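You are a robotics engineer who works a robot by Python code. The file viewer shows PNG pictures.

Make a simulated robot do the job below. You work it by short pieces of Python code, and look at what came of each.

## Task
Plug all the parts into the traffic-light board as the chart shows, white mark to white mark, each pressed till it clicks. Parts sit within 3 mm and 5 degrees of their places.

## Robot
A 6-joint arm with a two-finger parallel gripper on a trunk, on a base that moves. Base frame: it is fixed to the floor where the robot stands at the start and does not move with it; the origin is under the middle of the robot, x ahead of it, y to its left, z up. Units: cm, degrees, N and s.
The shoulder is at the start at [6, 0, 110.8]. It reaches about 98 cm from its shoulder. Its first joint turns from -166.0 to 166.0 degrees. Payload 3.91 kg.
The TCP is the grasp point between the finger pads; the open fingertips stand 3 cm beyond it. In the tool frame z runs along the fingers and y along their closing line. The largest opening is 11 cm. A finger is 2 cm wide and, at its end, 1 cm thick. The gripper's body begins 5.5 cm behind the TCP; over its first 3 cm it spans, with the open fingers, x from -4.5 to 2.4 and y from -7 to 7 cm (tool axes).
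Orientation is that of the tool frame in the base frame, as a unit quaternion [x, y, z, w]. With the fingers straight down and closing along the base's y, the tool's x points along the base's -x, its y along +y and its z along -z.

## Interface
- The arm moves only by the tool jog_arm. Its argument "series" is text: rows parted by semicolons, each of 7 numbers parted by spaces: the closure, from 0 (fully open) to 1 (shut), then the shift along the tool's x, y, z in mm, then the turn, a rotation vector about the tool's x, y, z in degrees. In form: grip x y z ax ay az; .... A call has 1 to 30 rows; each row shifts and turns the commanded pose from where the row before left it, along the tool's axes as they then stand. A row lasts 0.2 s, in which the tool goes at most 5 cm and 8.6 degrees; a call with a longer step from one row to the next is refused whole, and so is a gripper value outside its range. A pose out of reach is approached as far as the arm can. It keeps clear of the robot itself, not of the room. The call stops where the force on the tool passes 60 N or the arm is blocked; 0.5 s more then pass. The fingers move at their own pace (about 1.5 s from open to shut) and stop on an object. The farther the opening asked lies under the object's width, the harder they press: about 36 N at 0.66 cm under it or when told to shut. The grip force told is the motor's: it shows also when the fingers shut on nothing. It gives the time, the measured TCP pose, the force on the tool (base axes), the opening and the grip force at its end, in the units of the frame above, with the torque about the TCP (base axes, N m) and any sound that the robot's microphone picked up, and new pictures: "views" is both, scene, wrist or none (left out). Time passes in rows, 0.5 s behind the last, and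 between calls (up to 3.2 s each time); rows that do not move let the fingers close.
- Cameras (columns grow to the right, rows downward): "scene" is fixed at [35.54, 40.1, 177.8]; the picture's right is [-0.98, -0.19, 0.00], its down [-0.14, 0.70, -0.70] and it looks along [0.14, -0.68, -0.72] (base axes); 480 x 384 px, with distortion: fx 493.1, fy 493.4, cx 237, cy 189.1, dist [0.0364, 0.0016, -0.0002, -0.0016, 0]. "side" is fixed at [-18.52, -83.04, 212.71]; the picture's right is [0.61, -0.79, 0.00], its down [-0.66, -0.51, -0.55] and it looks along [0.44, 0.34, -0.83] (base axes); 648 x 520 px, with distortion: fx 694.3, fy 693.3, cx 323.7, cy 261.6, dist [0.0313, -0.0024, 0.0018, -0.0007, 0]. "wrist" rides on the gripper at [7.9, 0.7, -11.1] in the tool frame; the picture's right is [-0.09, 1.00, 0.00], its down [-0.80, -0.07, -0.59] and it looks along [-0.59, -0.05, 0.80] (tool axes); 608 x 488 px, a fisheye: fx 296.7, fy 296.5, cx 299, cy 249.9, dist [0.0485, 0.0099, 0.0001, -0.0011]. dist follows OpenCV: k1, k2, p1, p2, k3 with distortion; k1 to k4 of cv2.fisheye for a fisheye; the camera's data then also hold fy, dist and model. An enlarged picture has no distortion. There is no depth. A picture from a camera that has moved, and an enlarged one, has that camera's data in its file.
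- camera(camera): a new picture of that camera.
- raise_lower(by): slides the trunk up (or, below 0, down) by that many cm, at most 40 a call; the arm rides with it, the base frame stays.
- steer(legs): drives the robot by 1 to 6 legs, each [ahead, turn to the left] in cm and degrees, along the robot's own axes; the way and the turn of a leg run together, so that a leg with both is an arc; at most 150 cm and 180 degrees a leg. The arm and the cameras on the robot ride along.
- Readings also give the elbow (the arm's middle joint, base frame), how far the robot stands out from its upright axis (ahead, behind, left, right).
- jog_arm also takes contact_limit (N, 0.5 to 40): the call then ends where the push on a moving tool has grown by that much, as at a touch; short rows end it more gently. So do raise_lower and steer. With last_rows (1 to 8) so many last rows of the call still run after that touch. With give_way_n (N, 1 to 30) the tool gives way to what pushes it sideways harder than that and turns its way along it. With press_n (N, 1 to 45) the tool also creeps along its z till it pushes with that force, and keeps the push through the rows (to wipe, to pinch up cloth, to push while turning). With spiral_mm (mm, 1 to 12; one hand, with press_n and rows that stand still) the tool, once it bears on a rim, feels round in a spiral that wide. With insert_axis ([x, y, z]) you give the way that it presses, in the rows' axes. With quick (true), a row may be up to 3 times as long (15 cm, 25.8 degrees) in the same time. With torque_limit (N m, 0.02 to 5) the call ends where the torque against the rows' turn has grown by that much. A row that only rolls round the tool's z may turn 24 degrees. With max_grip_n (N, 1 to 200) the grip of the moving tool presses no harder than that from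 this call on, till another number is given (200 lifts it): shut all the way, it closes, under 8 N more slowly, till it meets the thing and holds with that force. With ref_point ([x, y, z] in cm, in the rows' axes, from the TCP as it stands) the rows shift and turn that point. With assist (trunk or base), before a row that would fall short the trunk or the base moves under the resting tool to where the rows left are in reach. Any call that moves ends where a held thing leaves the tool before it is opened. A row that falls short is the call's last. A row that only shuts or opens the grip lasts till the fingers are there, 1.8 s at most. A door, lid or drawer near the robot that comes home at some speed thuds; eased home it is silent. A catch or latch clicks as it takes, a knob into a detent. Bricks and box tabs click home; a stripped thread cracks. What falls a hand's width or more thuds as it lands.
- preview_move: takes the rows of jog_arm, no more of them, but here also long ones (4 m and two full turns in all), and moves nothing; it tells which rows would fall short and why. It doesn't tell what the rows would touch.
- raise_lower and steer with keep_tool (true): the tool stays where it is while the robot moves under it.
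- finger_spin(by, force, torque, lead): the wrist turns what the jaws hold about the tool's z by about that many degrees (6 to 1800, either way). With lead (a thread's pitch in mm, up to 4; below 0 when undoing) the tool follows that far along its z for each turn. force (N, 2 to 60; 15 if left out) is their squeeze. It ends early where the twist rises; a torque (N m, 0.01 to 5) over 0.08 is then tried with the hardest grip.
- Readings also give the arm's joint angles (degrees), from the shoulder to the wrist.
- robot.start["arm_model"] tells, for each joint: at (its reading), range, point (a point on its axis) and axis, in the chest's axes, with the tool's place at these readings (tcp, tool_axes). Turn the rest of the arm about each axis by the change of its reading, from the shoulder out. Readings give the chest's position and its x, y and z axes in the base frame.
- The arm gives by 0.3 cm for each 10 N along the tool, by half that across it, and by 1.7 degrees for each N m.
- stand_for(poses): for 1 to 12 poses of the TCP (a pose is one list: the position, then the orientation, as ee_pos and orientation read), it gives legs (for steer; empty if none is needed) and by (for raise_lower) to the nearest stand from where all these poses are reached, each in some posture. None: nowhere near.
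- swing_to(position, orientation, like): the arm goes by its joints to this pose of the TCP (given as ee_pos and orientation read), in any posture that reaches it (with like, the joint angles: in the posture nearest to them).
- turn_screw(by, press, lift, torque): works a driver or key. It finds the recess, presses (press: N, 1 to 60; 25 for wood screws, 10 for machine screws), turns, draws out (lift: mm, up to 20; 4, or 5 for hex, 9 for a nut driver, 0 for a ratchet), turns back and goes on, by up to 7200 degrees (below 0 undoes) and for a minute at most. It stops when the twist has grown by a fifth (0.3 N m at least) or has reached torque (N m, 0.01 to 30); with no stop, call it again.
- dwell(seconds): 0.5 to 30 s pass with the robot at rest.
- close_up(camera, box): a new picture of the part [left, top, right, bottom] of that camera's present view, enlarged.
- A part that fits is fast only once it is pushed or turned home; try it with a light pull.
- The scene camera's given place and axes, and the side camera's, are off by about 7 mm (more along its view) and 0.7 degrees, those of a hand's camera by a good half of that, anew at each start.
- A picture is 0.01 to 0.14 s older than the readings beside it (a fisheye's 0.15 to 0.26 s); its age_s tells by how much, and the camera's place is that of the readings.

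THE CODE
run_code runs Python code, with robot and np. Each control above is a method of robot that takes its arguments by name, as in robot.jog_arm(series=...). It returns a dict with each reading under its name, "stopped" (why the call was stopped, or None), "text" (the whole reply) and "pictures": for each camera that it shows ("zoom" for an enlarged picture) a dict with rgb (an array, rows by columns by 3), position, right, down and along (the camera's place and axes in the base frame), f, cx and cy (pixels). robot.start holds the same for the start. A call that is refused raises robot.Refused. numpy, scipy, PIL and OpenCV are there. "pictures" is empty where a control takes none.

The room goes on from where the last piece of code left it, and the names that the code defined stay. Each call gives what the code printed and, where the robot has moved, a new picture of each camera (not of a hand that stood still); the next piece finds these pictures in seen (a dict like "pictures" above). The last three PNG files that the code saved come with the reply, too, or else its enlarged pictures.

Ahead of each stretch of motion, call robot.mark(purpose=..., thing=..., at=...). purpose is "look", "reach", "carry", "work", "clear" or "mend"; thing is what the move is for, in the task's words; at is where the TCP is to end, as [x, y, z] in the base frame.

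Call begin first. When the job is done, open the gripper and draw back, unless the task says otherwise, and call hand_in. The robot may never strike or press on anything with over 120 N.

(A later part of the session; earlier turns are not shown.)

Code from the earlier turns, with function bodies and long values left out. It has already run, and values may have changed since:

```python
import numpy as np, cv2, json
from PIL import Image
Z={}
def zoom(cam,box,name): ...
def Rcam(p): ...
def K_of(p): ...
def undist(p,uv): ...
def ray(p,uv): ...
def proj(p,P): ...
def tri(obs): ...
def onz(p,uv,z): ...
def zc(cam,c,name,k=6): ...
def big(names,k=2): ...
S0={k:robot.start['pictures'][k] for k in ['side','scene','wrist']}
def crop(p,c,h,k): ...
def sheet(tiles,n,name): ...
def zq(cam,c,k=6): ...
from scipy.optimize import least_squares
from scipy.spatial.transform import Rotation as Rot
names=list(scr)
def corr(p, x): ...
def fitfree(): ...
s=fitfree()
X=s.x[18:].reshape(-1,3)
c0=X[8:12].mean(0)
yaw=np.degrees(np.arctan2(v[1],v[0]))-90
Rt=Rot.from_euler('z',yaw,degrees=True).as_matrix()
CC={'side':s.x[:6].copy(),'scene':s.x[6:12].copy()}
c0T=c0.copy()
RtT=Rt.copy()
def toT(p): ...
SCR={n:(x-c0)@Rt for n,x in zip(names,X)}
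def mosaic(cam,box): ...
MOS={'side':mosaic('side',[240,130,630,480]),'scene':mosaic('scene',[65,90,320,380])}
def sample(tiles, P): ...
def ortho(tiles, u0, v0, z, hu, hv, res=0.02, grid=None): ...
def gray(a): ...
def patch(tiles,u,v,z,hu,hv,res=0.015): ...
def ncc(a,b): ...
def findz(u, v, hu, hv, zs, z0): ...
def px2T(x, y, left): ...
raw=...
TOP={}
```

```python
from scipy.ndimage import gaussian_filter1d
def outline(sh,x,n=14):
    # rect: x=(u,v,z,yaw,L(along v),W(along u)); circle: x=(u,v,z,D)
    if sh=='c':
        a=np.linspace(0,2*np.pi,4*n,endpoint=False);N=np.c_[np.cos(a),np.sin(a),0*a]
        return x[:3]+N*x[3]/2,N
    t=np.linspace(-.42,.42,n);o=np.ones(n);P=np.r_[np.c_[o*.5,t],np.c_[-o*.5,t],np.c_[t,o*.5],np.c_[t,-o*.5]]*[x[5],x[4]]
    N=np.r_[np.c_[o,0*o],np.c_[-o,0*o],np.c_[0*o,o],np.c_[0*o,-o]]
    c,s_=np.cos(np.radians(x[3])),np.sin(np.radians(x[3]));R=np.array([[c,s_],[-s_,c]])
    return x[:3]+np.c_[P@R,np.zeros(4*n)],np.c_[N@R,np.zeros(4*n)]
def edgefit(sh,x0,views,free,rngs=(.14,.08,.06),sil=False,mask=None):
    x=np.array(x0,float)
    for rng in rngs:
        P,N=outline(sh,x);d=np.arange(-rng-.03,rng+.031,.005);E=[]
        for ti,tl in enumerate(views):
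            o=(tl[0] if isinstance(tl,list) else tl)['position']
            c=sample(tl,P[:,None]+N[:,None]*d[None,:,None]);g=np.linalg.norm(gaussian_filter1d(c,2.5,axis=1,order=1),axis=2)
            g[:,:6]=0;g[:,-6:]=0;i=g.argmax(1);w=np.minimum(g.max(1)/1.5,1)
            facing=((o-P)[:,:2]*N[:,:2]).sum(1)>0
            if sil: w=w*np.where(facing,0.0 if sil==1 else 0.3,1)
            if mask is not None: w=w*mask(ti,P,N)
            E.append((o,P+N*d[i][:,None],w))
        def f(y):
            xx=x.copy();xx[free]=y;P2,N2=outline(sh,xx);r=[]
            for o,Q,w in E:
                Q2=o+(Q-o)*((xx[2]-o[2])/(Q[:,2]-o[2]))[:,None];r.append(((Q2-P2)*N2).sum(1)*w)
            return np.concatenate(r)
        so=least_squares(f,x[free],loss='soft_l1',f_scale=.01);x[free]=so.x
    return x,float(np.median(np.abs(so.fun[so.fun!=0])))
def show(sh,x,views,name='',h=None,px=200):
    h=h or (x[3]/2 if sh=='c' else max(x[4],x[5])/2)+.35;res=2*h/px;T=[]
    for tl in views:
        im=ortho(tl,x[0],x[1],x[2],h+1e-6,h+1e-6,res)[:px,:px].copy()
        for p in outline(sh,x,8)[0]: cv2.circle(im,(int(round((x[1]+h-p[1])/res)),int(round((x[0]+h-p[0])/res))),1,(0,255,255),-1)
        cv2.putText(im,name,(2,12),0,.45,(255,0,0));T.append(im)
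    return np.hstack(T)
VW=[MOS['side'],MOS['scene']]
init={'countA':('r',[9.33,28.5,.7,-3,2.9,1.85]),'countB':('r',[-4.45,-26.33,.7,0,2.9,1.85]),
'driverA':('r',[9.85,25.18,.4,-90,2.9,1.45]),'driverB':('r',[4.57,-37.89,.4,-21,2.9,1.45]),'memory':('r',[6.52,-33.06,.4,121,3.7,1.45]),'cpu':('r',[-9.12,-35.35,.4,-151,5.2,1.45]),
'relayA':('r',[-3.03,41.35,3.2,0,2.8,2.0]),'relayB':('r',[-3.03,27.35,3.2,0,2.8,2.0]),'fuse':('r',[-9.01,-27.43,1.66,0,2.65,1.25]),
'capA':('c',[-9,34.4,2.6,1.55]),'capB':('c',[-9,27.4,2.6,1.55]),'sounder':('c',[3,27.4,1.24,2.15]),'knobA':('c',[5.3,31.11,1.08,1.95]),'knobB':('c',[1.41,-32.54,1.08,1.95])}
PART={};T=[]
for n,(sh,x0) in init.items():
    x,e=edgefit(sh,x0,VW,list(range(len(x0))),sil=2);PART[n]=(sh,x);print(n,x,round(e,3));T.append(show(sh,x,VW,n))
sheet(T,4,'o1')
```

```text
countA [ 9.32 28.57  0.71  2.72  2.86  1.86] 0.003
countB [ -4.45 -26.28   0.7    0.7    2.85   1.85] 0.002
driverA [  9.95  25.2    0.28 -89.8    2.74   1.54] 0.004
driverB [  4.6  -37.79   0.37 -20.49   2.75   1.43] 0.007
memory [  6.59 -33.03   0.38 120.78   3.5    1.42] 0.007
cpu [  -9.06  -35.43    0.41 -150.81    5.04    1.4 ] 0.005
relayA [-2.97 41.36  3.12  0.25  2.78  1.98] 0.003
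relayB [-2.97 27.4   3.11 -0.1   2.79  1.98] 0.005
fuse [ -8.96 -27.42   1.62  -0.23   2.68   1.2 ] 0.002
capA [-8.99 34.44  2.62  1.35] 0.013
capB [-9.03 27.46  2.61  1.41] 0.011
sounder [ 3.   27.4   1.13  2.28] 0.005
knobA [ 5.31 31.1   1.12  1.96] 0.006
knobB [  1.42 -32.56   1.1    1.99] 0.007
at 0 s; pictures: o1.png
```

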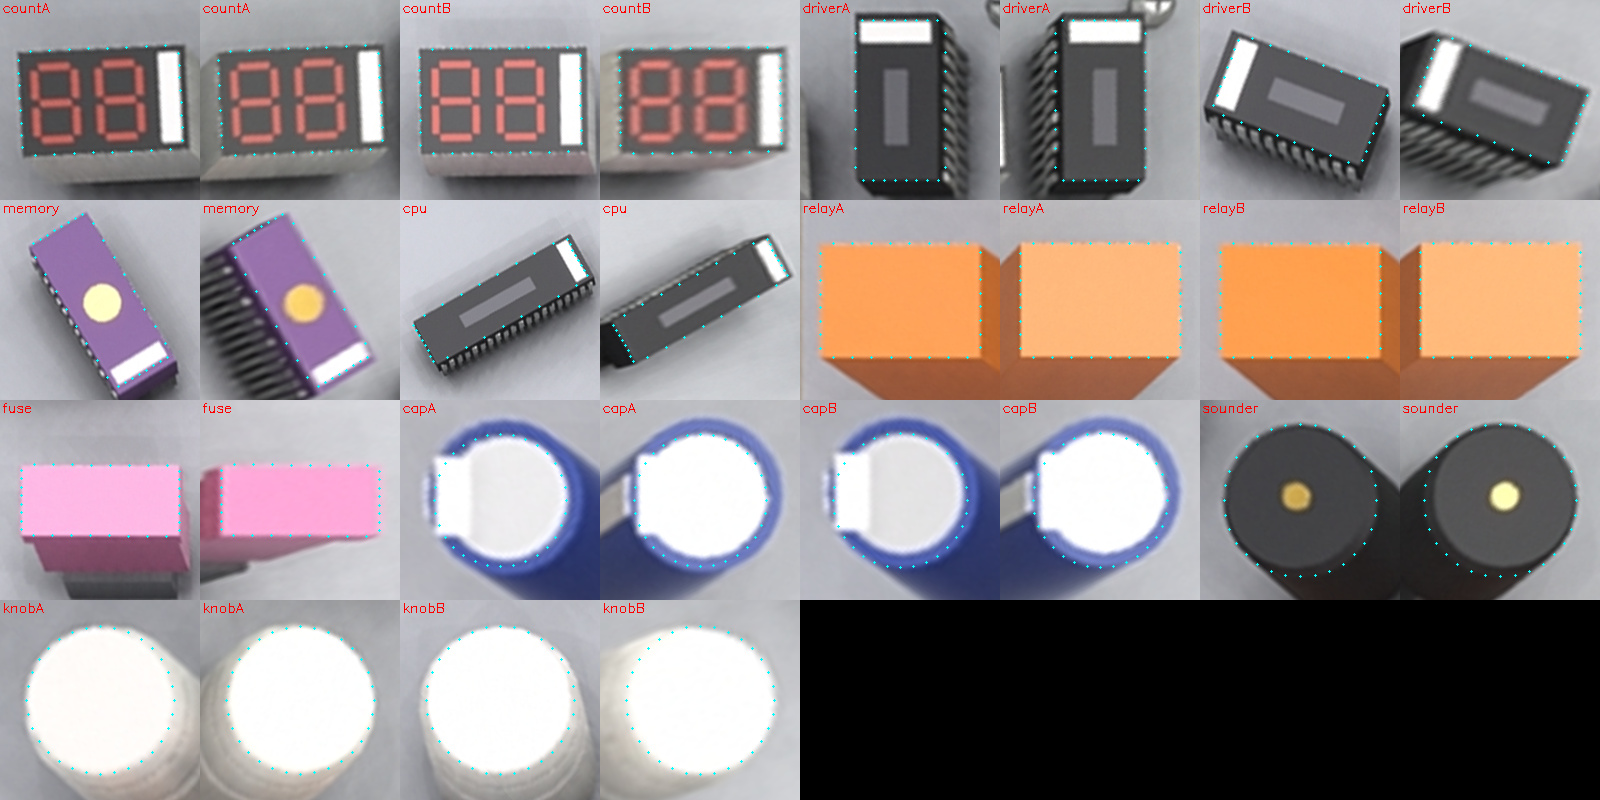

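```python
sinit={'countL':(8.0,5.0,2.85,2.0),'countR':(8.0,-5.0,2.85,2.0),'driverL':(2.8,7.6,3.35,2.0),'cpu':(2.8,0,5.6,2.0),'driverR':(2.8,-7.6,3.35,2.0),
'relayL':(-2.15,7.6,2.3,1.7),'memory':(-2.15,0,4.1,2.0),'relayR':(-2.15,-7.6,2.3,1.7),'capL':(-7.5,8,1.05,1.45),'sounder':(-7.5,2.6,1.05,1.7),'fuse':(-7.5,-2.6,1.8,1.25),'capR':(-7.5,-8,1.05,1.45),
'redL':(8,13.95,1.05,1.45),'yellowL':(3.6,13.95,1.05,1.45),'greenL':(-.8,13.95,1.05,1.45),'redR':(8,-13.95,1.05,1.45),'yellowR':(3.6,-13.95,1.05,1.45),'greenR':(-.8,-13.95,1.05,1.45)}
SOCK={};T=[]
for n,(u,v,L,W) in sinit.items():
    x,e=edgefit('r',[u,v,1.15,0,L,W],VW,[0,1,4,5],sil=1 ,rngs=(.14,.08)) if 0 else (None,None)
    # far edge and the outer side edges are silhouettes; the near edge is the top-to-front step
    x,e=edgefit('r',[u,v,1.15,0,L,W],VW,[0,1,4,5],sil=2,rngs=(.1,.06))
    SOCK[n]=x;print(n,x,round(e,3));T.append(show('r',x,VW,n))
for n,v in [('knobL',13.95),('knobR',-13.95)]:
    z,sc=findz(-6.2,14.78 if v>0 else -13.5,.25,.25,np.arange(2,3.4,.02),1.05);print(z,sc)
    x,e=edgefit('c',[-7.1,v,z,.46],VW,[0,1,2,3],rngs=(.15,.08));SOCK[n]=x;print(n,x,e);T.append(show('c',x,VW,n,h=1.2))
sheet(T,4,'o1')
```

```text
countL [7.99 5.04 1.15 0.   3.   1.97] 0.006
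countR [ 8.   -5.    1.15  0.    2.84  1.97] 0.005
driverL [2.82 7.63 1.15 0.   3.5  1.96] 0.005
cpu [ 2.82 -0.01  1.15  0.    5.62  1.97] 0.006
driverR [ 2.82 -7.59  1.15  0.    3.34  1.97] 0.004
relayL [-2.17  7.57  1.15  0.    2.33  1.73] 0.007
memory [-2.16 -0.01  1.15  0.    4.1   1.97] 0.006
relayR [-2.17 -7.59  1.15  0.    2.34  1.73] 0.006
capL [-7.55  7.96  1.15  0.    1.05  1.49] 0.009
sounder [-7.54  2.59  1.15  0.    1.07  1.74] 0.005
fuse [-7.54 -2.59  1.15  0.    1.82  1.25] 0.004
capR [-7.55 -7.98  1.15  0.    1.06  1.49] 0.004
redL [ 8.01 13.95  1.15  0.    1.1   1.39] 0.01
yellowL [ 3.62 13.92  1.15  0.    1.15  1.39] 0.016
greenL [-0.76 13.95  1.15  0.    1.08  1.38] 0.01
redR [  8.03 -13.98   1.15   0.     1.09   1.44] 0.014
yellowR [  3.62 -13.98   1.15   0.     1.11   1.39] 0.013
greenR [ -0.77 -13.98   1.15   0.     1.09   1.38] 0.01
2.7 0.9
knobL [-6.96 13.96  2.69  0.41] 0.0039251081184574176
2.7 0.91
knobR [ -6.97 -13.96   2.69   0.41] 0.006063402595010713
at 0 s; pictures: o1.png
```

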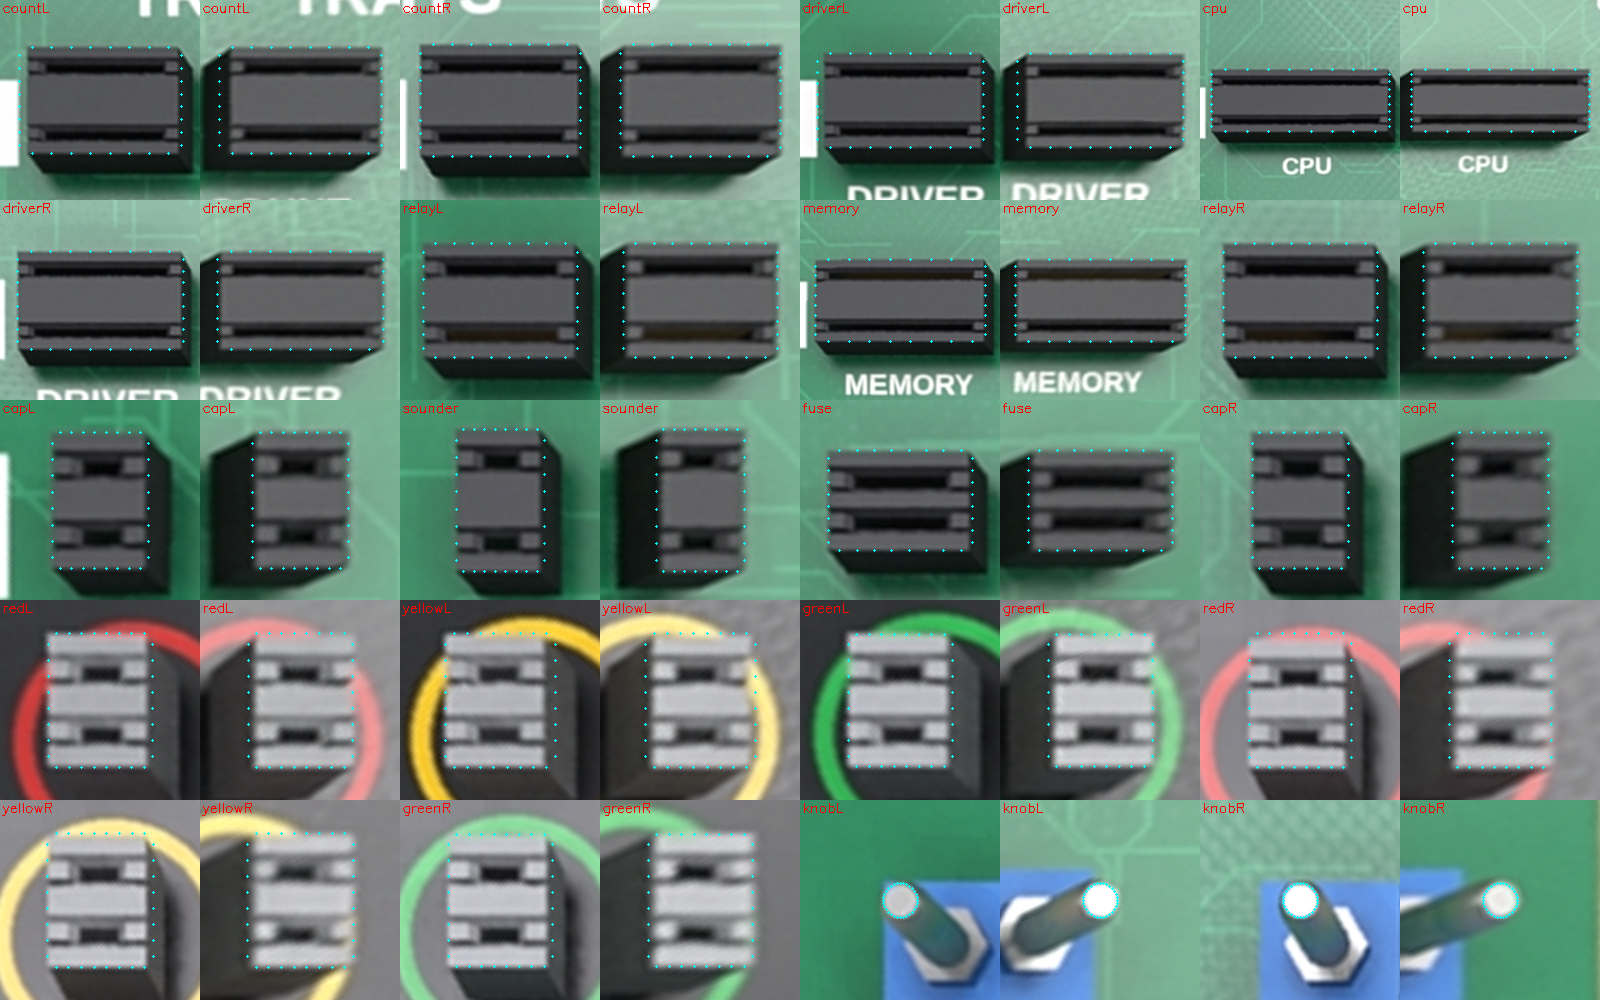

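```python
F={k:toT(corr(S0[k],CC[k])) for k in ['side','scene']}
print('edge',onz(F['side'],[(207,171),(300,273),(420,400),(530,515)],-1.4))
print('chart foot',onz(F['side'],[(366,156),(489,261)],-1.4))
def z2(n,cam): return toT(corr(Z[n],CC[cam]))
for a,b in [((212,19),(20,197)),((537,256),(214,15)),((91,264),(175,363)),((371,500),(319,173))]:
    print('chart',tri([(z2('chart_side','side'),a),(z2('chart_scene','scene'),b)]))
def T2B(p): return c0T+RtT@np.asarray(p,float)
yawT=yaw
def Rtool(psi): return Rot.from_euler('z',yawT+psi,degrees=True)*Rot.from_quat([0,1,0,0])
poses=[list(T2B([u,v,z]))+list(Rtool(ps).as_quat()) for u,v,z,ps in [(9,41.4,10,0),(9,-41.4,10,0),(-9,41.4,3,0),(-9,-41.4,3,0),(-7.5,0,4,90),(-7.5,0,12,-90),(3,-41.4,3,0)]]
print(robot.stand_for(poses=poses)['text'])
g=T2B([-53,0,0]);print(g,np.degrees(np.arctan2(g[1],g[0])),np.hypot(g[0],g[1]))
```

```text
edge [[-17.31  56.17  -1.4 ]
 [-18.54  17.62  -1.4 ]
 [-19.08 -21.58  -1.4 ]
 [-19.25 -50.33  -1.4 ]]
chart foot [[16.41 34.28 -1.4 ]
 [16.49 -7.61 -1.4 ]]
chart (array([30.87, 33.74, 24.99]), [0.02807705402639483, 0.028077054026399265])
chart (array([30.96, -8.07, 24.84]), [0.035226450675452735, 0.03522645067546068])
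chart (array([15.85, 33.54, -0.8 ]), [0.025463296664681844, 0.02546329666466922])
chart (array([16.4 , -7.91, -1.64]), [0.3639279705727877, 0.3639279705727769])
legs: [[0.0, -68.2], [40.39, 0.0], [0.0, 68.2]]
by: 0.0
[  6.97 -36.87  81.41] -79.29031699890659 37.5233568912984
at 0 s; pictures: scene, wrist, side
```

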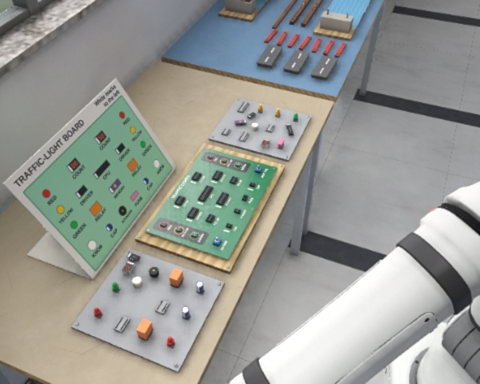

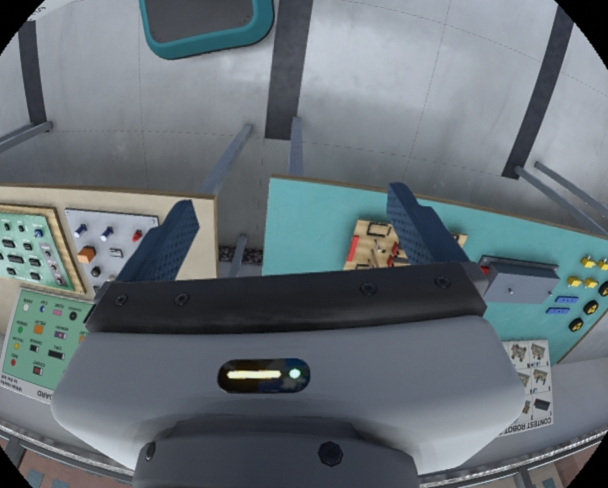

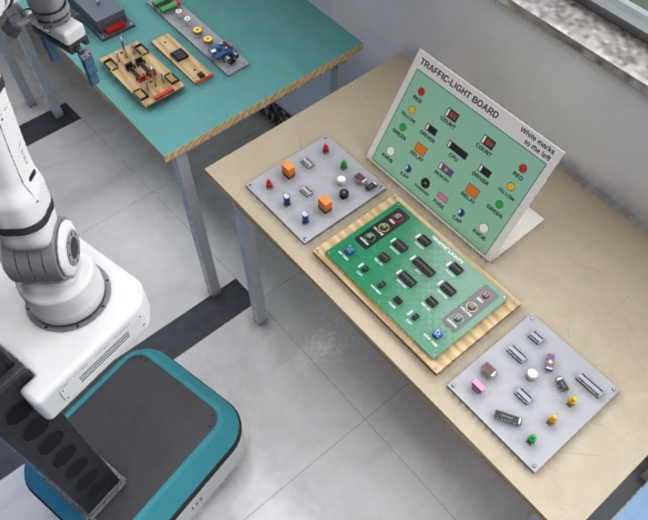

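```python
robot.mark(purpose='reach',thing='parts on the left tray',at=[51.8,-17.9,115.9])
r=robot.steer(legs=[[0,-79.2],[37.4,0],[0,67.0]])
print(r['text'])
```

```text
clock: 9.9
ee_pos: [51.63, -17.76, 115.92]
orientation: [0.108, 0.994, -0.001, 0.001]
force: [-0.1, 0.2, 0.0]
moment: [0.02, -0.01, 0.05]
gripper_width: 11.0
grasp_force: 0.1
joint angles: [-40.0, 7.9, 0.0, 109.1, -0.2, 62.9, 40.0]
elbow: [21.03, -33.64, 149.91]
trunk travel left (down, up): [-53.3, 7.7]
robot x, y, heading: [6.6, -36.97, -12.6]
stands out: [45.3, 26.0, 35.2, 26.3]
chest position: [6.83, -36.77, 110.86]
chest axes: [[0.9765, -0.2156, 0.0002], [0.2156, 0.9765, 0.0], [-0.0002, 0.0, 1.0]]
at 10 s; pictures: scene, wrist, side
```

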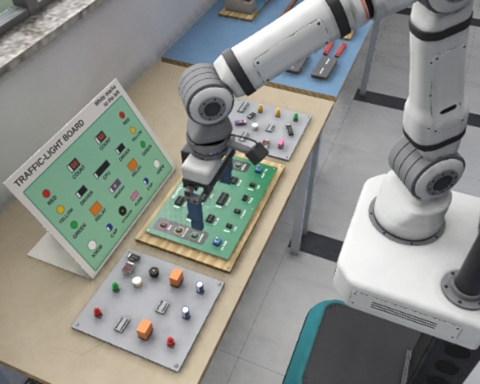

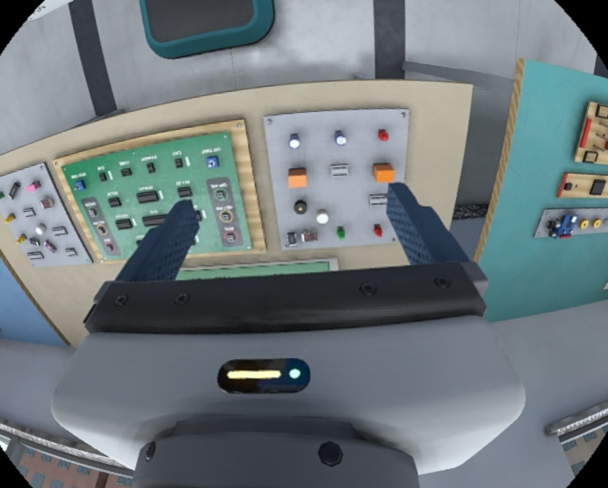

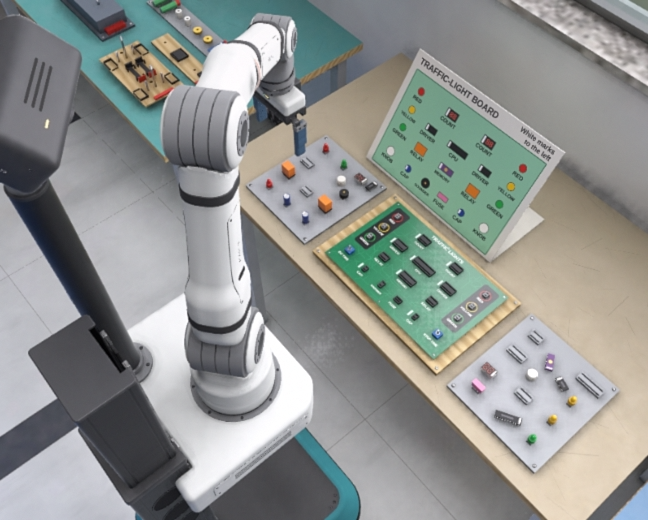

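```python
LAST=r
# flat patches with a pattern: (u,v,z,hu,hv)
FE={}
for n,x in SCR.items(): FE[n]=(x[0],x[1],x[2],.2 if n[0]!='P' else .13,.2 if n[0]!='P' else .13)
def pcb(x,y):  # pixel of the side top view (z=1.05) -> point on the board
    o=MOS['side'][0]['position'];p=np.array([12.5-y*.025,19-x*.025,1.05]);return o+(p-o)*(0.545-o[2])/(1.05-o[2])
for n,(x,y,w) in {'tTRA':(625,99,50),'tGHT':(905,99,55),'tcL':(570,264,56),'tcR':(965,264,56),'tdL':(466,468,60),'tcpu':(768,468,35),'tdR':(1068,468,60),'trL':(466,666,54),'tmem':(767,666,64),'trR':(1068,666,54),
 'tgo':(213,862,66),'tcapL':(450,880,35),'tsou':(664,880,64),'tfus':(870,880,44),'tcapR':(1084,880,35),'tstop':(1321,862,70),'tredL':(212,264,36),'tyelL':(212,437,62),'tgrL':(212,611,55),'tredR':(1322,264,36),'tyelR':(1322,437,62),'tgrR':(1322,611,55)}.items():
    p=pcb(x,y);FE[n]=(p[0],p[1],p[2],.42,w*.025)
for n,(u,v,L) in {'hA1':(3,41.4,3.35),'hA2':(-3,34.4,2.85),'hB1':(9,-27.42,2.85),'hB2':(9,-41.4,5.6),'hB3':(3,-27.42,4.1),'hB4':(-3,-34.4,3.35)}.items(): FE[n]=(u,v,-0.01,1.0,L/2+.03)
def wcam(): return robot.camera(camera='wrist')['pictures']['wrist']
def wzoom(c,k=4):
    h=int(608/k/2);l=int(min(max(c[0]-h,0),608-2*h));t=int(min(max(c[1]-h,0),488-2*h))
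    return robot.close_up(camera='wrist',box=[l,t,l+2*h,t+2*h])['pictures']['zoom']
def setpose(p,pos,R):
    q=dict(p);q['position']=np.array(pos);q['right'],q['down'],q['along']=R;return q
def hp(a,s=8): return a-cv2.GaussianBlur(a,(0,0),s)
def match(tl,f,rng,res=.02):
    u,v,z,hu,hv=f;n=int(rng/res)
    a=gray(patch(MOS['side'],u,v,z,hu,hv,res));b=gray(patch(tl,u,v,z,hu+n*res,hv+n*res,res))
    m=cv2.matchTemplate(cv2.GaussianBlur(b,(0,0),1),cv2.GaussianBlur(a,(0,0),1),cv2.TM_CCOEFF_NORMED)
    i,j=np.unravel_index(m.argmax(),m.shape)
    if not(0<i<m.shape[0]-1 and 0<j<m.shape[1]-1): return None,0
    di=.5*(m[i-1,j]-m[i+1,j])/(m[i-1,j]-2*m[i,j]+m[i+1,j]);dj=.5*(m[i,j-1]-m[i,j+1])/(m[i,j-1]-2*m[i,j]+m[i,j+1])
    return np.array([u-(i+di-n)*res,v-(j+dj-n)*res,z]),float(m[i,j])
def wlook(guess,k=4,rng0=.7,fe=None,verbose=False,thr=.72):
    # guess: maps the told wrist picture to a picture posed in the bench frame
    w=wcam();g=guess(w);fe=fe or FE
    P=np.array([f[:3] for f in fe.values()]);uv=proj(g,P);c=(P-g['position'])@Rcam(g).T
    vis=[(n,p) for n,p,cc in zip(fe,uv,c) if cc[2]>3 and 25<p[0]<585 and 20<p[1]<272 and np.linalg.norm(cc)<60 and cc[2]/np.linalg.norm(cc)>.55]
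    tiles=[];h=608/k/2
    for n,p in vis:
        if not any(np.abs(p-c_).max()<h-22 for c_,_ in tiles): tiles.append((p,wzoom(p,k)))
    pos,R=g['position'].copy(),Rcam(g);C=[]
    for rng in (rng0,.15):
        tl=[setpose(t,pos,R) for _,t in tiles];C=[]
        for n,p in vis:
            Q,sc=match(tl,fe[n],rng)
            if sc>thr:
                d=(Q-pos)@R.T;C.append((n,np.array(fe[n][:3]),d/np.linalg.norm(d),sc))
        if len(C)<3: break
        PP=np.array([c[1] for c in C]);D=np.array([c[2] for c in C])
        def f(x):
            R2=Rot.from_rotvec(x[3:]).as_matrix().T@R;d=(PP-pos-x[:3])@R2.T;L=np.linalg.norm(d,axis=1,keepdims=True)
            return np.r_[((d/L-D)*L).ravel(),x[:3]*.01,x[3:]*.5]
        so=least_squares(f,np.zeros(6),loss='cauchy',f_scale=.03);pos=pos+so.x[:3];R=Rot.from_rotvec(so.x[3:]).as_matrix().T@R
        e=np.linalg.norm(so.fun[:-6].reshape(-1,3),axis=1)
    if len(C)>=3:
        if verbose: print([(c[0],round(c[3],2),round(float(x),3)) for c,x in zip(C,e)])
        C=[c for c,x in zip(C,e) if x<.06]
    return dict(w=w,pos=pos,R=R,C=C,tiles=[t for _,t in tiles],ee=np.array(LAST['ee_pos']),q=np.array(LAST['orientation']))
L1=wlook(lambda w:toT(corr(w,s.x[12:18])),verbose=True)
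print(L1['pos'],toT(L1['w'])['position'],np.degrees(Rot.from_matrix(L1['R']@Rcam(toT(L1['w'])).T).as_rotvec()))
print(repr(L1['w']['position'].tolist()),L1['w']['right'].tolist(),LAST['orientation'])
```

```text
[('TL_a', 0.95, 0.008), ('TL_b', 0.96, 0.011), ('TL_c', 0.92, 0.003), ('TL_d', 0.89, 0.02), ('B_a', 0.92, 0.025), ('B_b', 0.92, 0.007), ('P_a', 0.79, 0.019), ('tcpu', 0.98, 0.006), ('trL', 0.98, 0.019), ('tmem', 0.98, 0.009), ('tgo', 0.99, 0.012), ('tcapL', 0.99, 0.009), ('tsou', 0.98, 0.012), ('tfus', 0.98, 0.007), ('tcapR', 0.98, 0.008), ('tredL', 0.99, 0.011), ('tyelL', 0.99, 0.009), ('tgrL', 0.98, 0.003), ('hA1', 0.87, 0.059), ('hA2', 0.99, 0.021)]
[-21.43  29.16  46.17] [-21.32  28.86  45.52] [-0.11 -0.27  0.14]
[44.09, -15.44, 126.93] [0.2997, 0.954, -0.002] [0.108, 0.994, -0.001, 0.001]
at 10 s; pictures: 115_zoom.png, 116_zoom.png, 117_zoom.png
```

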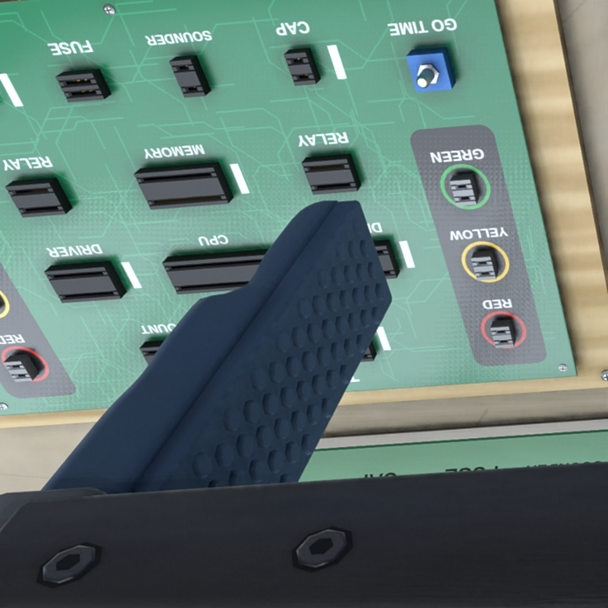

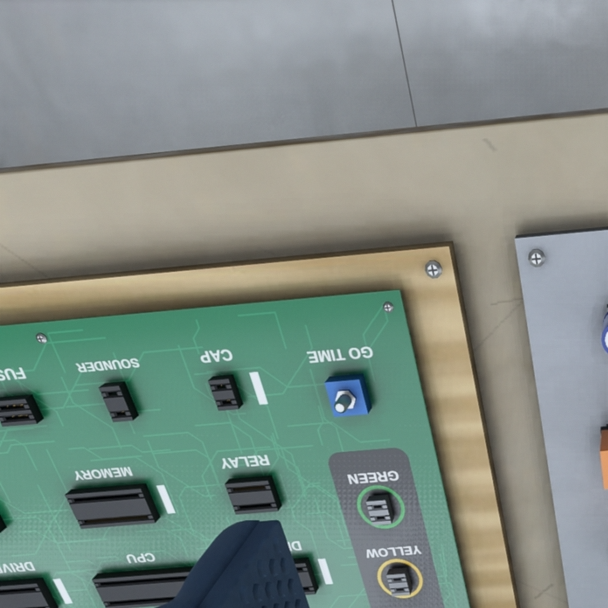

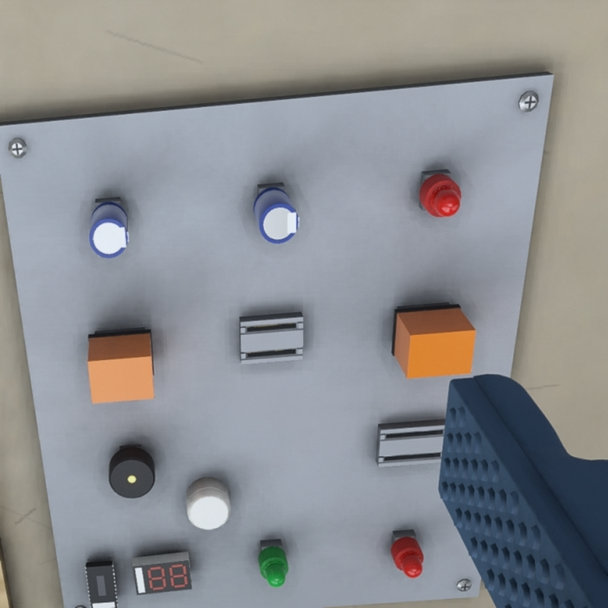

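```python
def eeR(r=None):
    r=r or LAST;return np.array(r['ee_pos'],float),Rot.from_quat(r['orientation']).as_matrix()
p,R=eeR()
tips=[p+R@np.array([0,sg*5.5,3]) for sg in (1,-1)]
G={}
for cam in ['side','scene']:
    G[cam]=zq(cam,proj(corr(S0[cam],CC[cam]),(tips[0]+tips[1])/2+[0,0,2])[0])
    a=G[cam]['rgb'];a=cv2.resize(a,None,fx=2,fy=2,interpolation=cv2.INTER_CUBIC);q=corr(G[cam],CC[cam])
    for sg in (1,-1):
        for xx in (-1,1):
            for yy in (5.5,6.5):
                uv=proj(q,p+R@np.array([xx,sg*yy,3]))[0]*2+.5;cv2.circle(a,tuple(int(round(t)) for t in uv),2,(255,0,0),-1)
    Image.fromarray(a).save('g_'+cam+'.png')
T=[]
for sg in (1,-1):
    t=wzoom(proj(L1['w'],p+R@np.array([0,sg*5.5,2]))[0],6);G[sg]=t;a=t['rgb'].copy()
    for xx in (-1,1):
        for yy in (5.5,6.5):
            uv=proj(t,p+R@np.array([xx,sg*yy,3]))[0];cv2.circle(a,tuple(int(round(t)) for t in uv),2,(255,0,0),-1)
    T.append(a)
sheet(T,2,'g_w')
```

```text
at 10 s; pictures: g_side.png, g_scene.png, g_w.png
```

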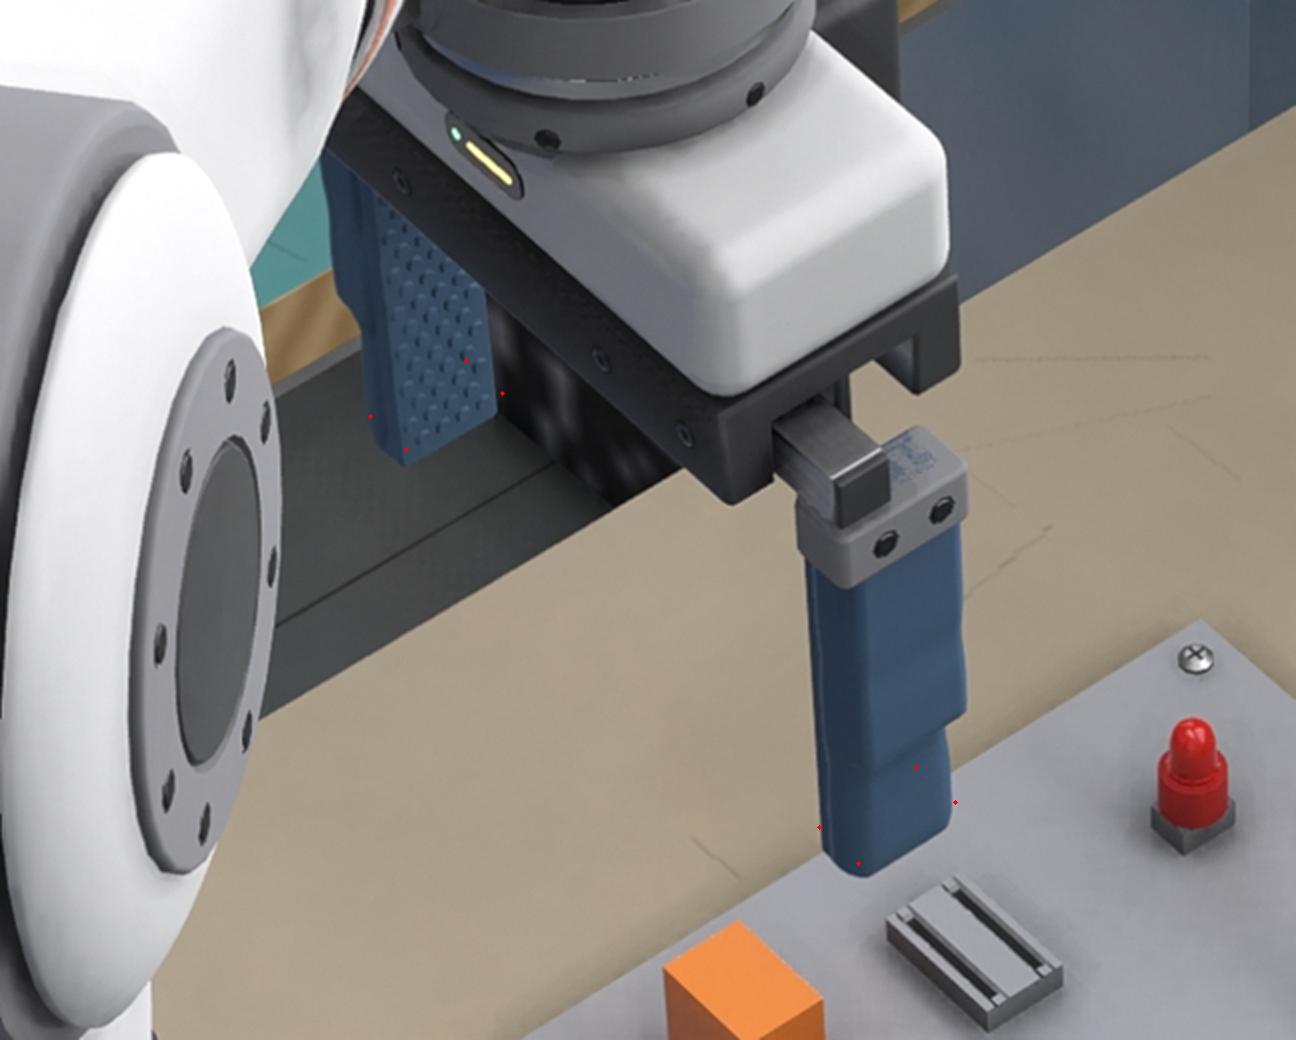

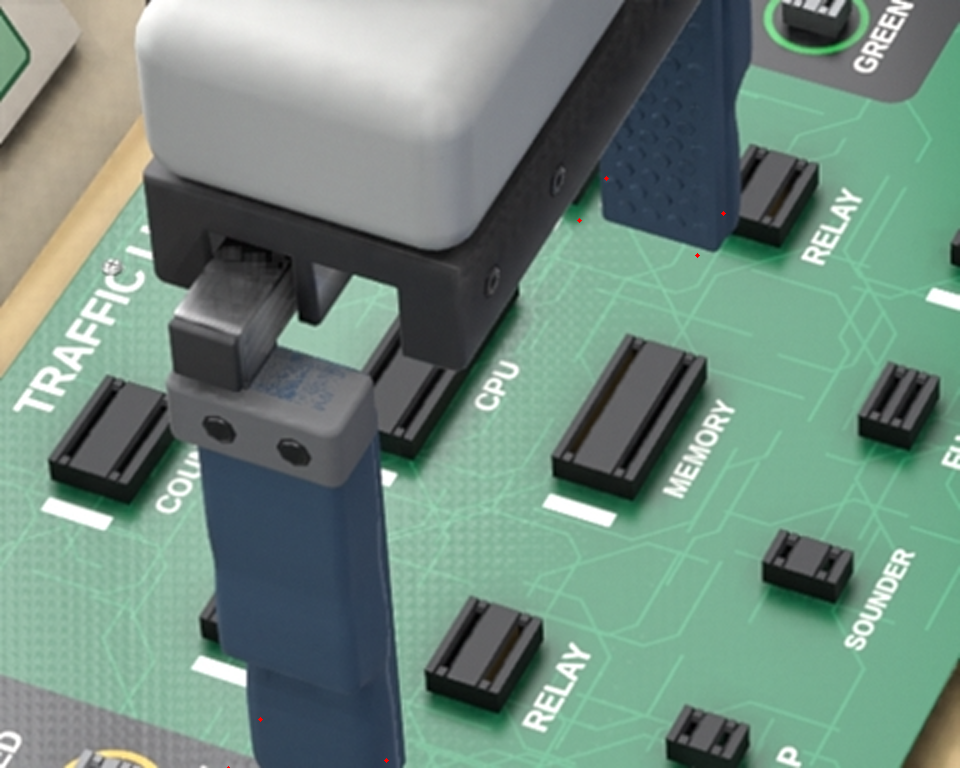

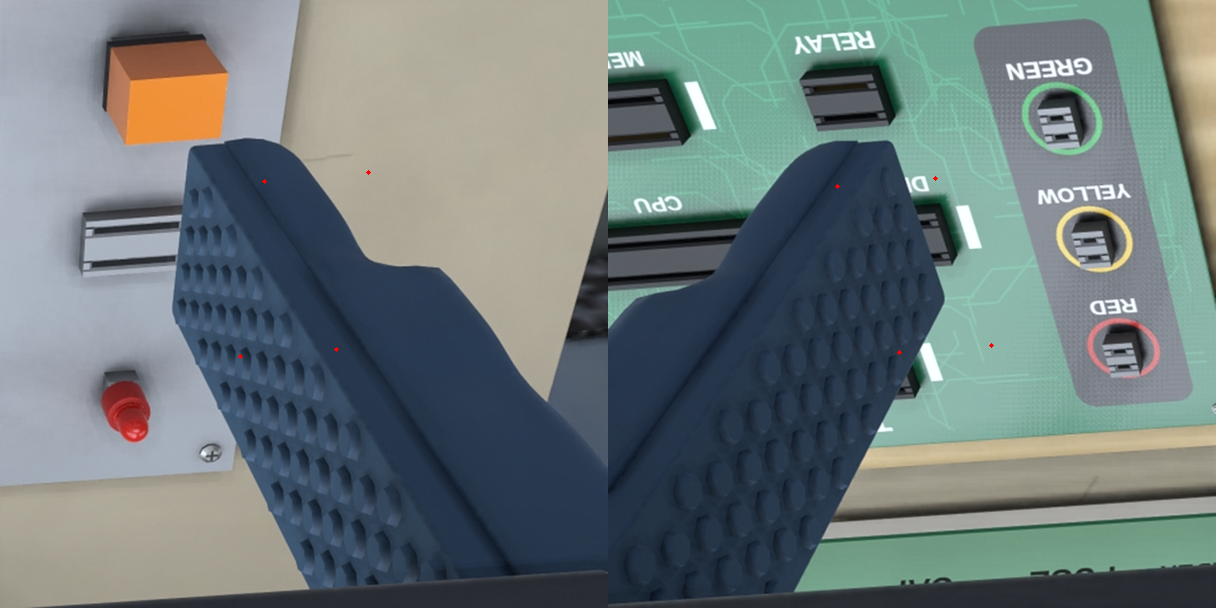

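```python
gs=toT(corr(G['side'],CC['side']));gc=toT(corr(G['scene'],CC['scene']))
wp={sg:setpose(G[sg],L1['pos'],L1['R']) for sg in (1,-1)}
h2=lambda a:(np.array(a)-.5)/2
cor={(1,1):[(gs,h2((405,465))),(wp[1],(192,146))],(-1,1):[(gs,h2((497,413))),(wp[1],(173,315))],
(1,-1):[(gc,h2((716,251))),(wp[-1],(283,142))],(-1,-1):[(gc,h2((603,217))),(wp[-1],(337,298))]}
CN={}
for k,o in cor.items():
    CN[k],e=tri(o);print(k,CN[k],np.round(e,3))
mid=np.mean(list(CN.values()),0);print('mid',mid,'told',(p+R@[0,0,3]-c0T)@RtT)
yv=(CN[1,1]+CN[-1,1]-CN[1,-1]-CN[-1,-1])/2;print(yv,np.degrees(np.arctan2(yv[1],yv[0]))-90,'told',np.degrees(np.arctan2(*(R[:,1]@RtT)[[1,0]]))-90, R.T@RtT)
```

```text
(1, 1) [-14.6   33.59  31.3 ] [0.03 0.03]
(-1, 1) [-12.65  33.59  31.27] [0.01 0.01]
(1, -1) [-14.64  22.42  31.42] [0. 0.]
(-1, -1) [-12.74  22.42  31.42] [0.02 0.02]
mid [-13.66  28.    31.35] told [-13.45  28.2   31.51]
[ 0.07 11.17 -0.14] -0.34077998832393064 told -0.06656315846751681 [[-1.  0. -0.]
 [ 0.  1. -0.]
 [ 0. -0. -1.]]
at 10 s; pictures: none, as the robot has not moved
```

```python
RD=Rot.from_quat([0,1,0,0]).as_matrix()
LOOKS=[L1]
# model: b=(shift3, turn3 deg, scale-1 in %), h=(camera place in tool axes, turn3 deg)
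_R=Rcam(S0['wrist']);_u,_,_vt=np.linalg.svd(_R);Rc0=(_u@_vt)@RD   # rows: camera axes in tool axes
MOD=np.r_[0,0,0,0,0,0,0.2,7.9,.7,-11.1,0,0,0]
def Tframe(m): return c0T+m[:3],RtT@Rot.from_rotvec(np.radians(m[3:6])).as_matrix(),1+m[6]/100
def tool_from_cam(pos,Rc,m):
    c,Rt_,sc=Tframe(m);Rh=Rot.from_rotvec(np.radians(m[10:13])).as_matrix().T@Rc0
    RT=Rc.T@Rh;return pos-RT@m[7:10]/sc,RT       # TCP and tool axes in the bench frame
def cam_from_tool(pT,RT,m):
    c,Rt_,sc=Tframe(m);Rh=Rot.from_rotvec(np.radians(m[10:13])).as_matrix().T@Rc0
    return pT+RT@m[7:10]/sc,Rh@RT.T
def B2T(p,R,m=None):
    c,Rt_,sc=Tframe(MOD if m is None else m);return (p-c)@Rt_/sc,Rt_.T@R
def TtoB(p,R,m=None):
    c,Rt_,sc=Tframe(MOD if m is None else m);return c+Rt_@p*sc,Rt_@R
def told_from_w(w):
    R=Rcam(w);u,_,vt=np.linalg.svd(R);RB=(u@vt).T@Rc0;return np.array(w['position'])-RB@np.array([7.9,.7,-11.1]),RB
FING=[(L1,k,CN[k],5.58) for k in CN]
def calib(verbose=True):
    global MOD
    def f(m):
        r=[];c,Rt_,sc=Tframe(m)
        for L in LOOKS:
            pT,RT=tool_from_cam(L['pos'],L['R'],m)
            for pB,RB in [told_from_w(L['w']),(L['ee'],Rot.from_quat(L['q']).as_matrix())]:
                p2,R2=B2T(pB,RB,m)
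                r+=list((pT+RT[:,2]*3-p2-R2[:,2]*3)/.06)+list(np.degrees(Rot.from_matrix(RT@R2.T).as_rotvec())/.15)
        for L,k,X,hw in FING:
            pT,RT=tool_from_cam(L['pos'],L['R'],m);r+=list(((X-pT)@RT*sc-[k[0]*.97,k[1]*hw,3])/[.04,.04,.08])
        r+=list(m[:3]/1)+list(m[3:6]/[.3,.3,.4])+[(m[6]-.2)/.2]+list((m[7:10]-[7.9,.7,-11.1])/.35)+list(m[10:13]/.4)
        return np.array(r)
    so=least_squares(f,MOD,loss='soft_l1',f_scale=2);MOD=so.x
    if verbose:
        print('model',MOD);print((so.fun[:12*len(LOOKS)].reshape(-1,12)*([.06]*3+[.15]*3+[.06]*3+[.15]*3))[-6:])
calib()
def guess(w):
    pT,RT=B2T(*told_from_w(w));return setpose(w,*cam_from_tool(pT,RT,MOD))
def tipT(pT,RT):
    y=RT[:,1];return np.r_[pT+RT[:,2]*3,np.degrees(np.arctan2(y[1],y[0]))-90 if y[1]>-.5 or y[0]>0 else np.degrees(np.arctan2(y[1],y[0]))-90]
def wrap(a): return (a+180)%360-180
def tip_now(r=None):
    t=tipT(*B2T(*eeR(r)));t[3]=wrap(t[3]);return t
def poseB(t):
    RT=Rot.from_euler('z',t[3],degrees=True).as_matrix()@RD
    p,_=TtoB(np.array(t[:3],float),RT);yawB=np.degrees(np.arctan2(*Tframe(MOD)[1][[1,0],0]))
    RB=Rot.from_euler('z',t[3]+yawB,degrees=True).as_matrix()@RD
    return p-RB[:,2]*3,RB
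def clos(w): return float(np.clip(1-w/11,0,1))
def path(wps,blend=4.0,vmax=4.6,acc=1.3,v0=0.5,v1=0.35):
    W=[np.array(w,float) for w in wps];D=[W[0]]
    for i in range(1,len(W)-1):
        a,b,c=W[i-1],W[i],W[i+1];la=np.linalg.norm((b-a)[:3]);lc=np.linalg.norm((c-b)[:3])
        A=b+(a-b)*min(blend/max(la,1e-6),.5 if i>1 else .6);C=b+(c-b)*min(blend/max(lc,1e-6),.5 if i<len(W)-2 else .6)
        D+=list(np.linspace(D[-1],A,60)[1:])+[(1-t)**2*A+2*t*(1-t)*b+t*t*C for t in np.linspace(0,1,40)[1:]]
    D=np.array(D+list(np.linspace(D[-1],W[-1],60)[1:]));d=np.diff(D,axis=0)
    ds=np.maximum(np.maximum(np.linalg.norm(d[:,:3],axis=1),np.abs(d[:,3])*vmax/8.2),1e-7);S=np.r_[0,np.cumsum(ds)]
    v=np.minimum(np.minimum(np.sqrt(v0**2+2*acc*S),np.sqrt(v1**2+2*acc*.7*(S[-1]-S))),vmax)
    tt=np.r_[0,np.cumsum(ds/((v[1:]+v[:-1])/2))];n=max(1,int(np.ceil(tt[-1])))
    return np.array([[np.interp(t,tt,D[:,j]) for j in range(4)] for t in np.linspace(0,tt[-1],n+1)[1:]])
def rows_for(pts,grips,start):
    p,R=start;out=[]
    if np.isscalar(grips): grips=[grips]*len(pts)
    for t,g in zip(pts,grips):
        p2,R2=poseB(t);d=R.T@(p2-p)*10;a=np.degrees(Rot.from_matrix(R.T@R2).as_rotvec())
        out.append('%.4f %.2f %.2f %.2f %.3f %.3f %.3f'%(g,*d,*a));p,R=p2,R2
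    return out,(p,R)
def jog(rows,**k):
    global LAST
    LAST=robot.jog_arm(series='; '.join(rows) if isinstance(rows,list) else rows,**k)
    ex={a:b for a,b in LAST.items() if a not in ('text','pictures','ee_pos','orientation','force','moment','gripper_width','grasp_force','joint angles','elbow','trunk travel left (down, up)','robot x, y, heading','stands out','chest position','chest axes','clock') and b is not None}
    print('t=%.1f tip'%LAST['clock'],tip_now(),'F',LAST['force'],'M',LAST['moment'],'w',LAST['gripper_width'],'g',LAST['grasp_force'],ex)
    return LAST
def mark(purpose,thing,t): robot.mark(purpose=purpose,thing=thing,at=[round(float(x),2) for x in poseB(t)[0]])
def look(add=True,**k):
    L=wlook(guess,**k);L['tip']=tipT(*tool_from_cam(L['pos'],L['R'],MOD));L['tip'][3]=wrap(L['tip'][3])
    RT=tool_from_cam(L['pos'],L['R'],MOD)[1]
    print('seen tip',L['tip'],'lean',np.degrees(RT[:2,2]),'n',len(L['C']),'| by camera reading',tipT(*B2T(*told_from_w(L['w'])))[:3])
    if add and len(L['C'])>=6: LOOKS.append(L)
    return L
t0=tip_now();print(t0)
tgt=np.array([-2.99,27.4,5.0,0])
pts=path([t0,[tgt[0],tgt[1],12,0],tgt],blend=6)
rows,CMD=rows_for(pts,clos(4.2),eeR());print(len(rows))
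mark('reach','relay',[-2.99,27.4,1.0,0])
jog(rows);print(LAST['text'])
L=look(verbose=True)
```

```text
model [  0.39   0.15   0.03   0.14  -0.09   0.13   0.12   7.79   1.06 -11.84   0.07   0.47  -0.17]
[[-0.02  0.04  0.04 -0.   -0.03 -0.02  0.02 -0.04 -0.04 -0.03  0.06 -0.01]]
[-13.68  28.05  31.4   -0.19]
10
t=12.2 tip [-2.88 27.49  5.   -0.19] F [0.5, 0.8, -0.3] M [-0.03, 0.05, -0.01] w 4.23 g 0.1 {"joints allow a turn about the tool's z of": [140.0, -200.0]}
clock: 12.2
ee_pos: [62.13, -20.54, 89.51]
orientation: [0.108, 0.994, -0.001, 0.0]
force: [0.5, 0.8, -0.3]
moment: [-0.03, 0.05, -0.01]
gripper_width: 4.23
grasp_force: 0.1
joint angles: [-32.0, 40.5, 0.0, 106.0, -0.2, 33.6, 32.1]
elbow: [39.73, -28.51, 138.83]
joints allow a turn about the tool's z of: [140.0, -200.0]
trunk travel left (down, up): [-53.3, 7.7]
robot x, y, heading: [6.59, -36.97, -12.5]
stands out: [56.5, 26.0, 33.5, 26.3]
chest position: [6.88, -36.77, 110.86]
chest axes: [[0.9765, -0.2155, -0.0003], [0.2155, 0.9765, -0.0001], [0.0004, 0.0001, 1.0]]
[('TL_b', 0.88, 0.008), ('TL_c', 0.94, 0.002), ('B_b', 0.92, 0.007), ('tdL', 0.92, 0.004), ('tcpu', 0.97, 0.003), ('trL', 0.98, 0.008), ('tgo', 0.99, 0.004), ('tcapL', 0.98, 0.013), ('tyelL', 0.98, 0.004), ('tgrL', 0.99, 0.003), ('hA1', 0.99, 0.002), ('hA2', 0.98, 0.011)]
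seen tip [-3.   27.47  5.7  -0.18] lean [-0.26 -0.42] n 12 | by camera reading [-2.97 27.33  4.97]
at 12 s; pictures: scene, wrist, side, 130_zoom.png, 131_zoom.png, 132_zoom.png
```

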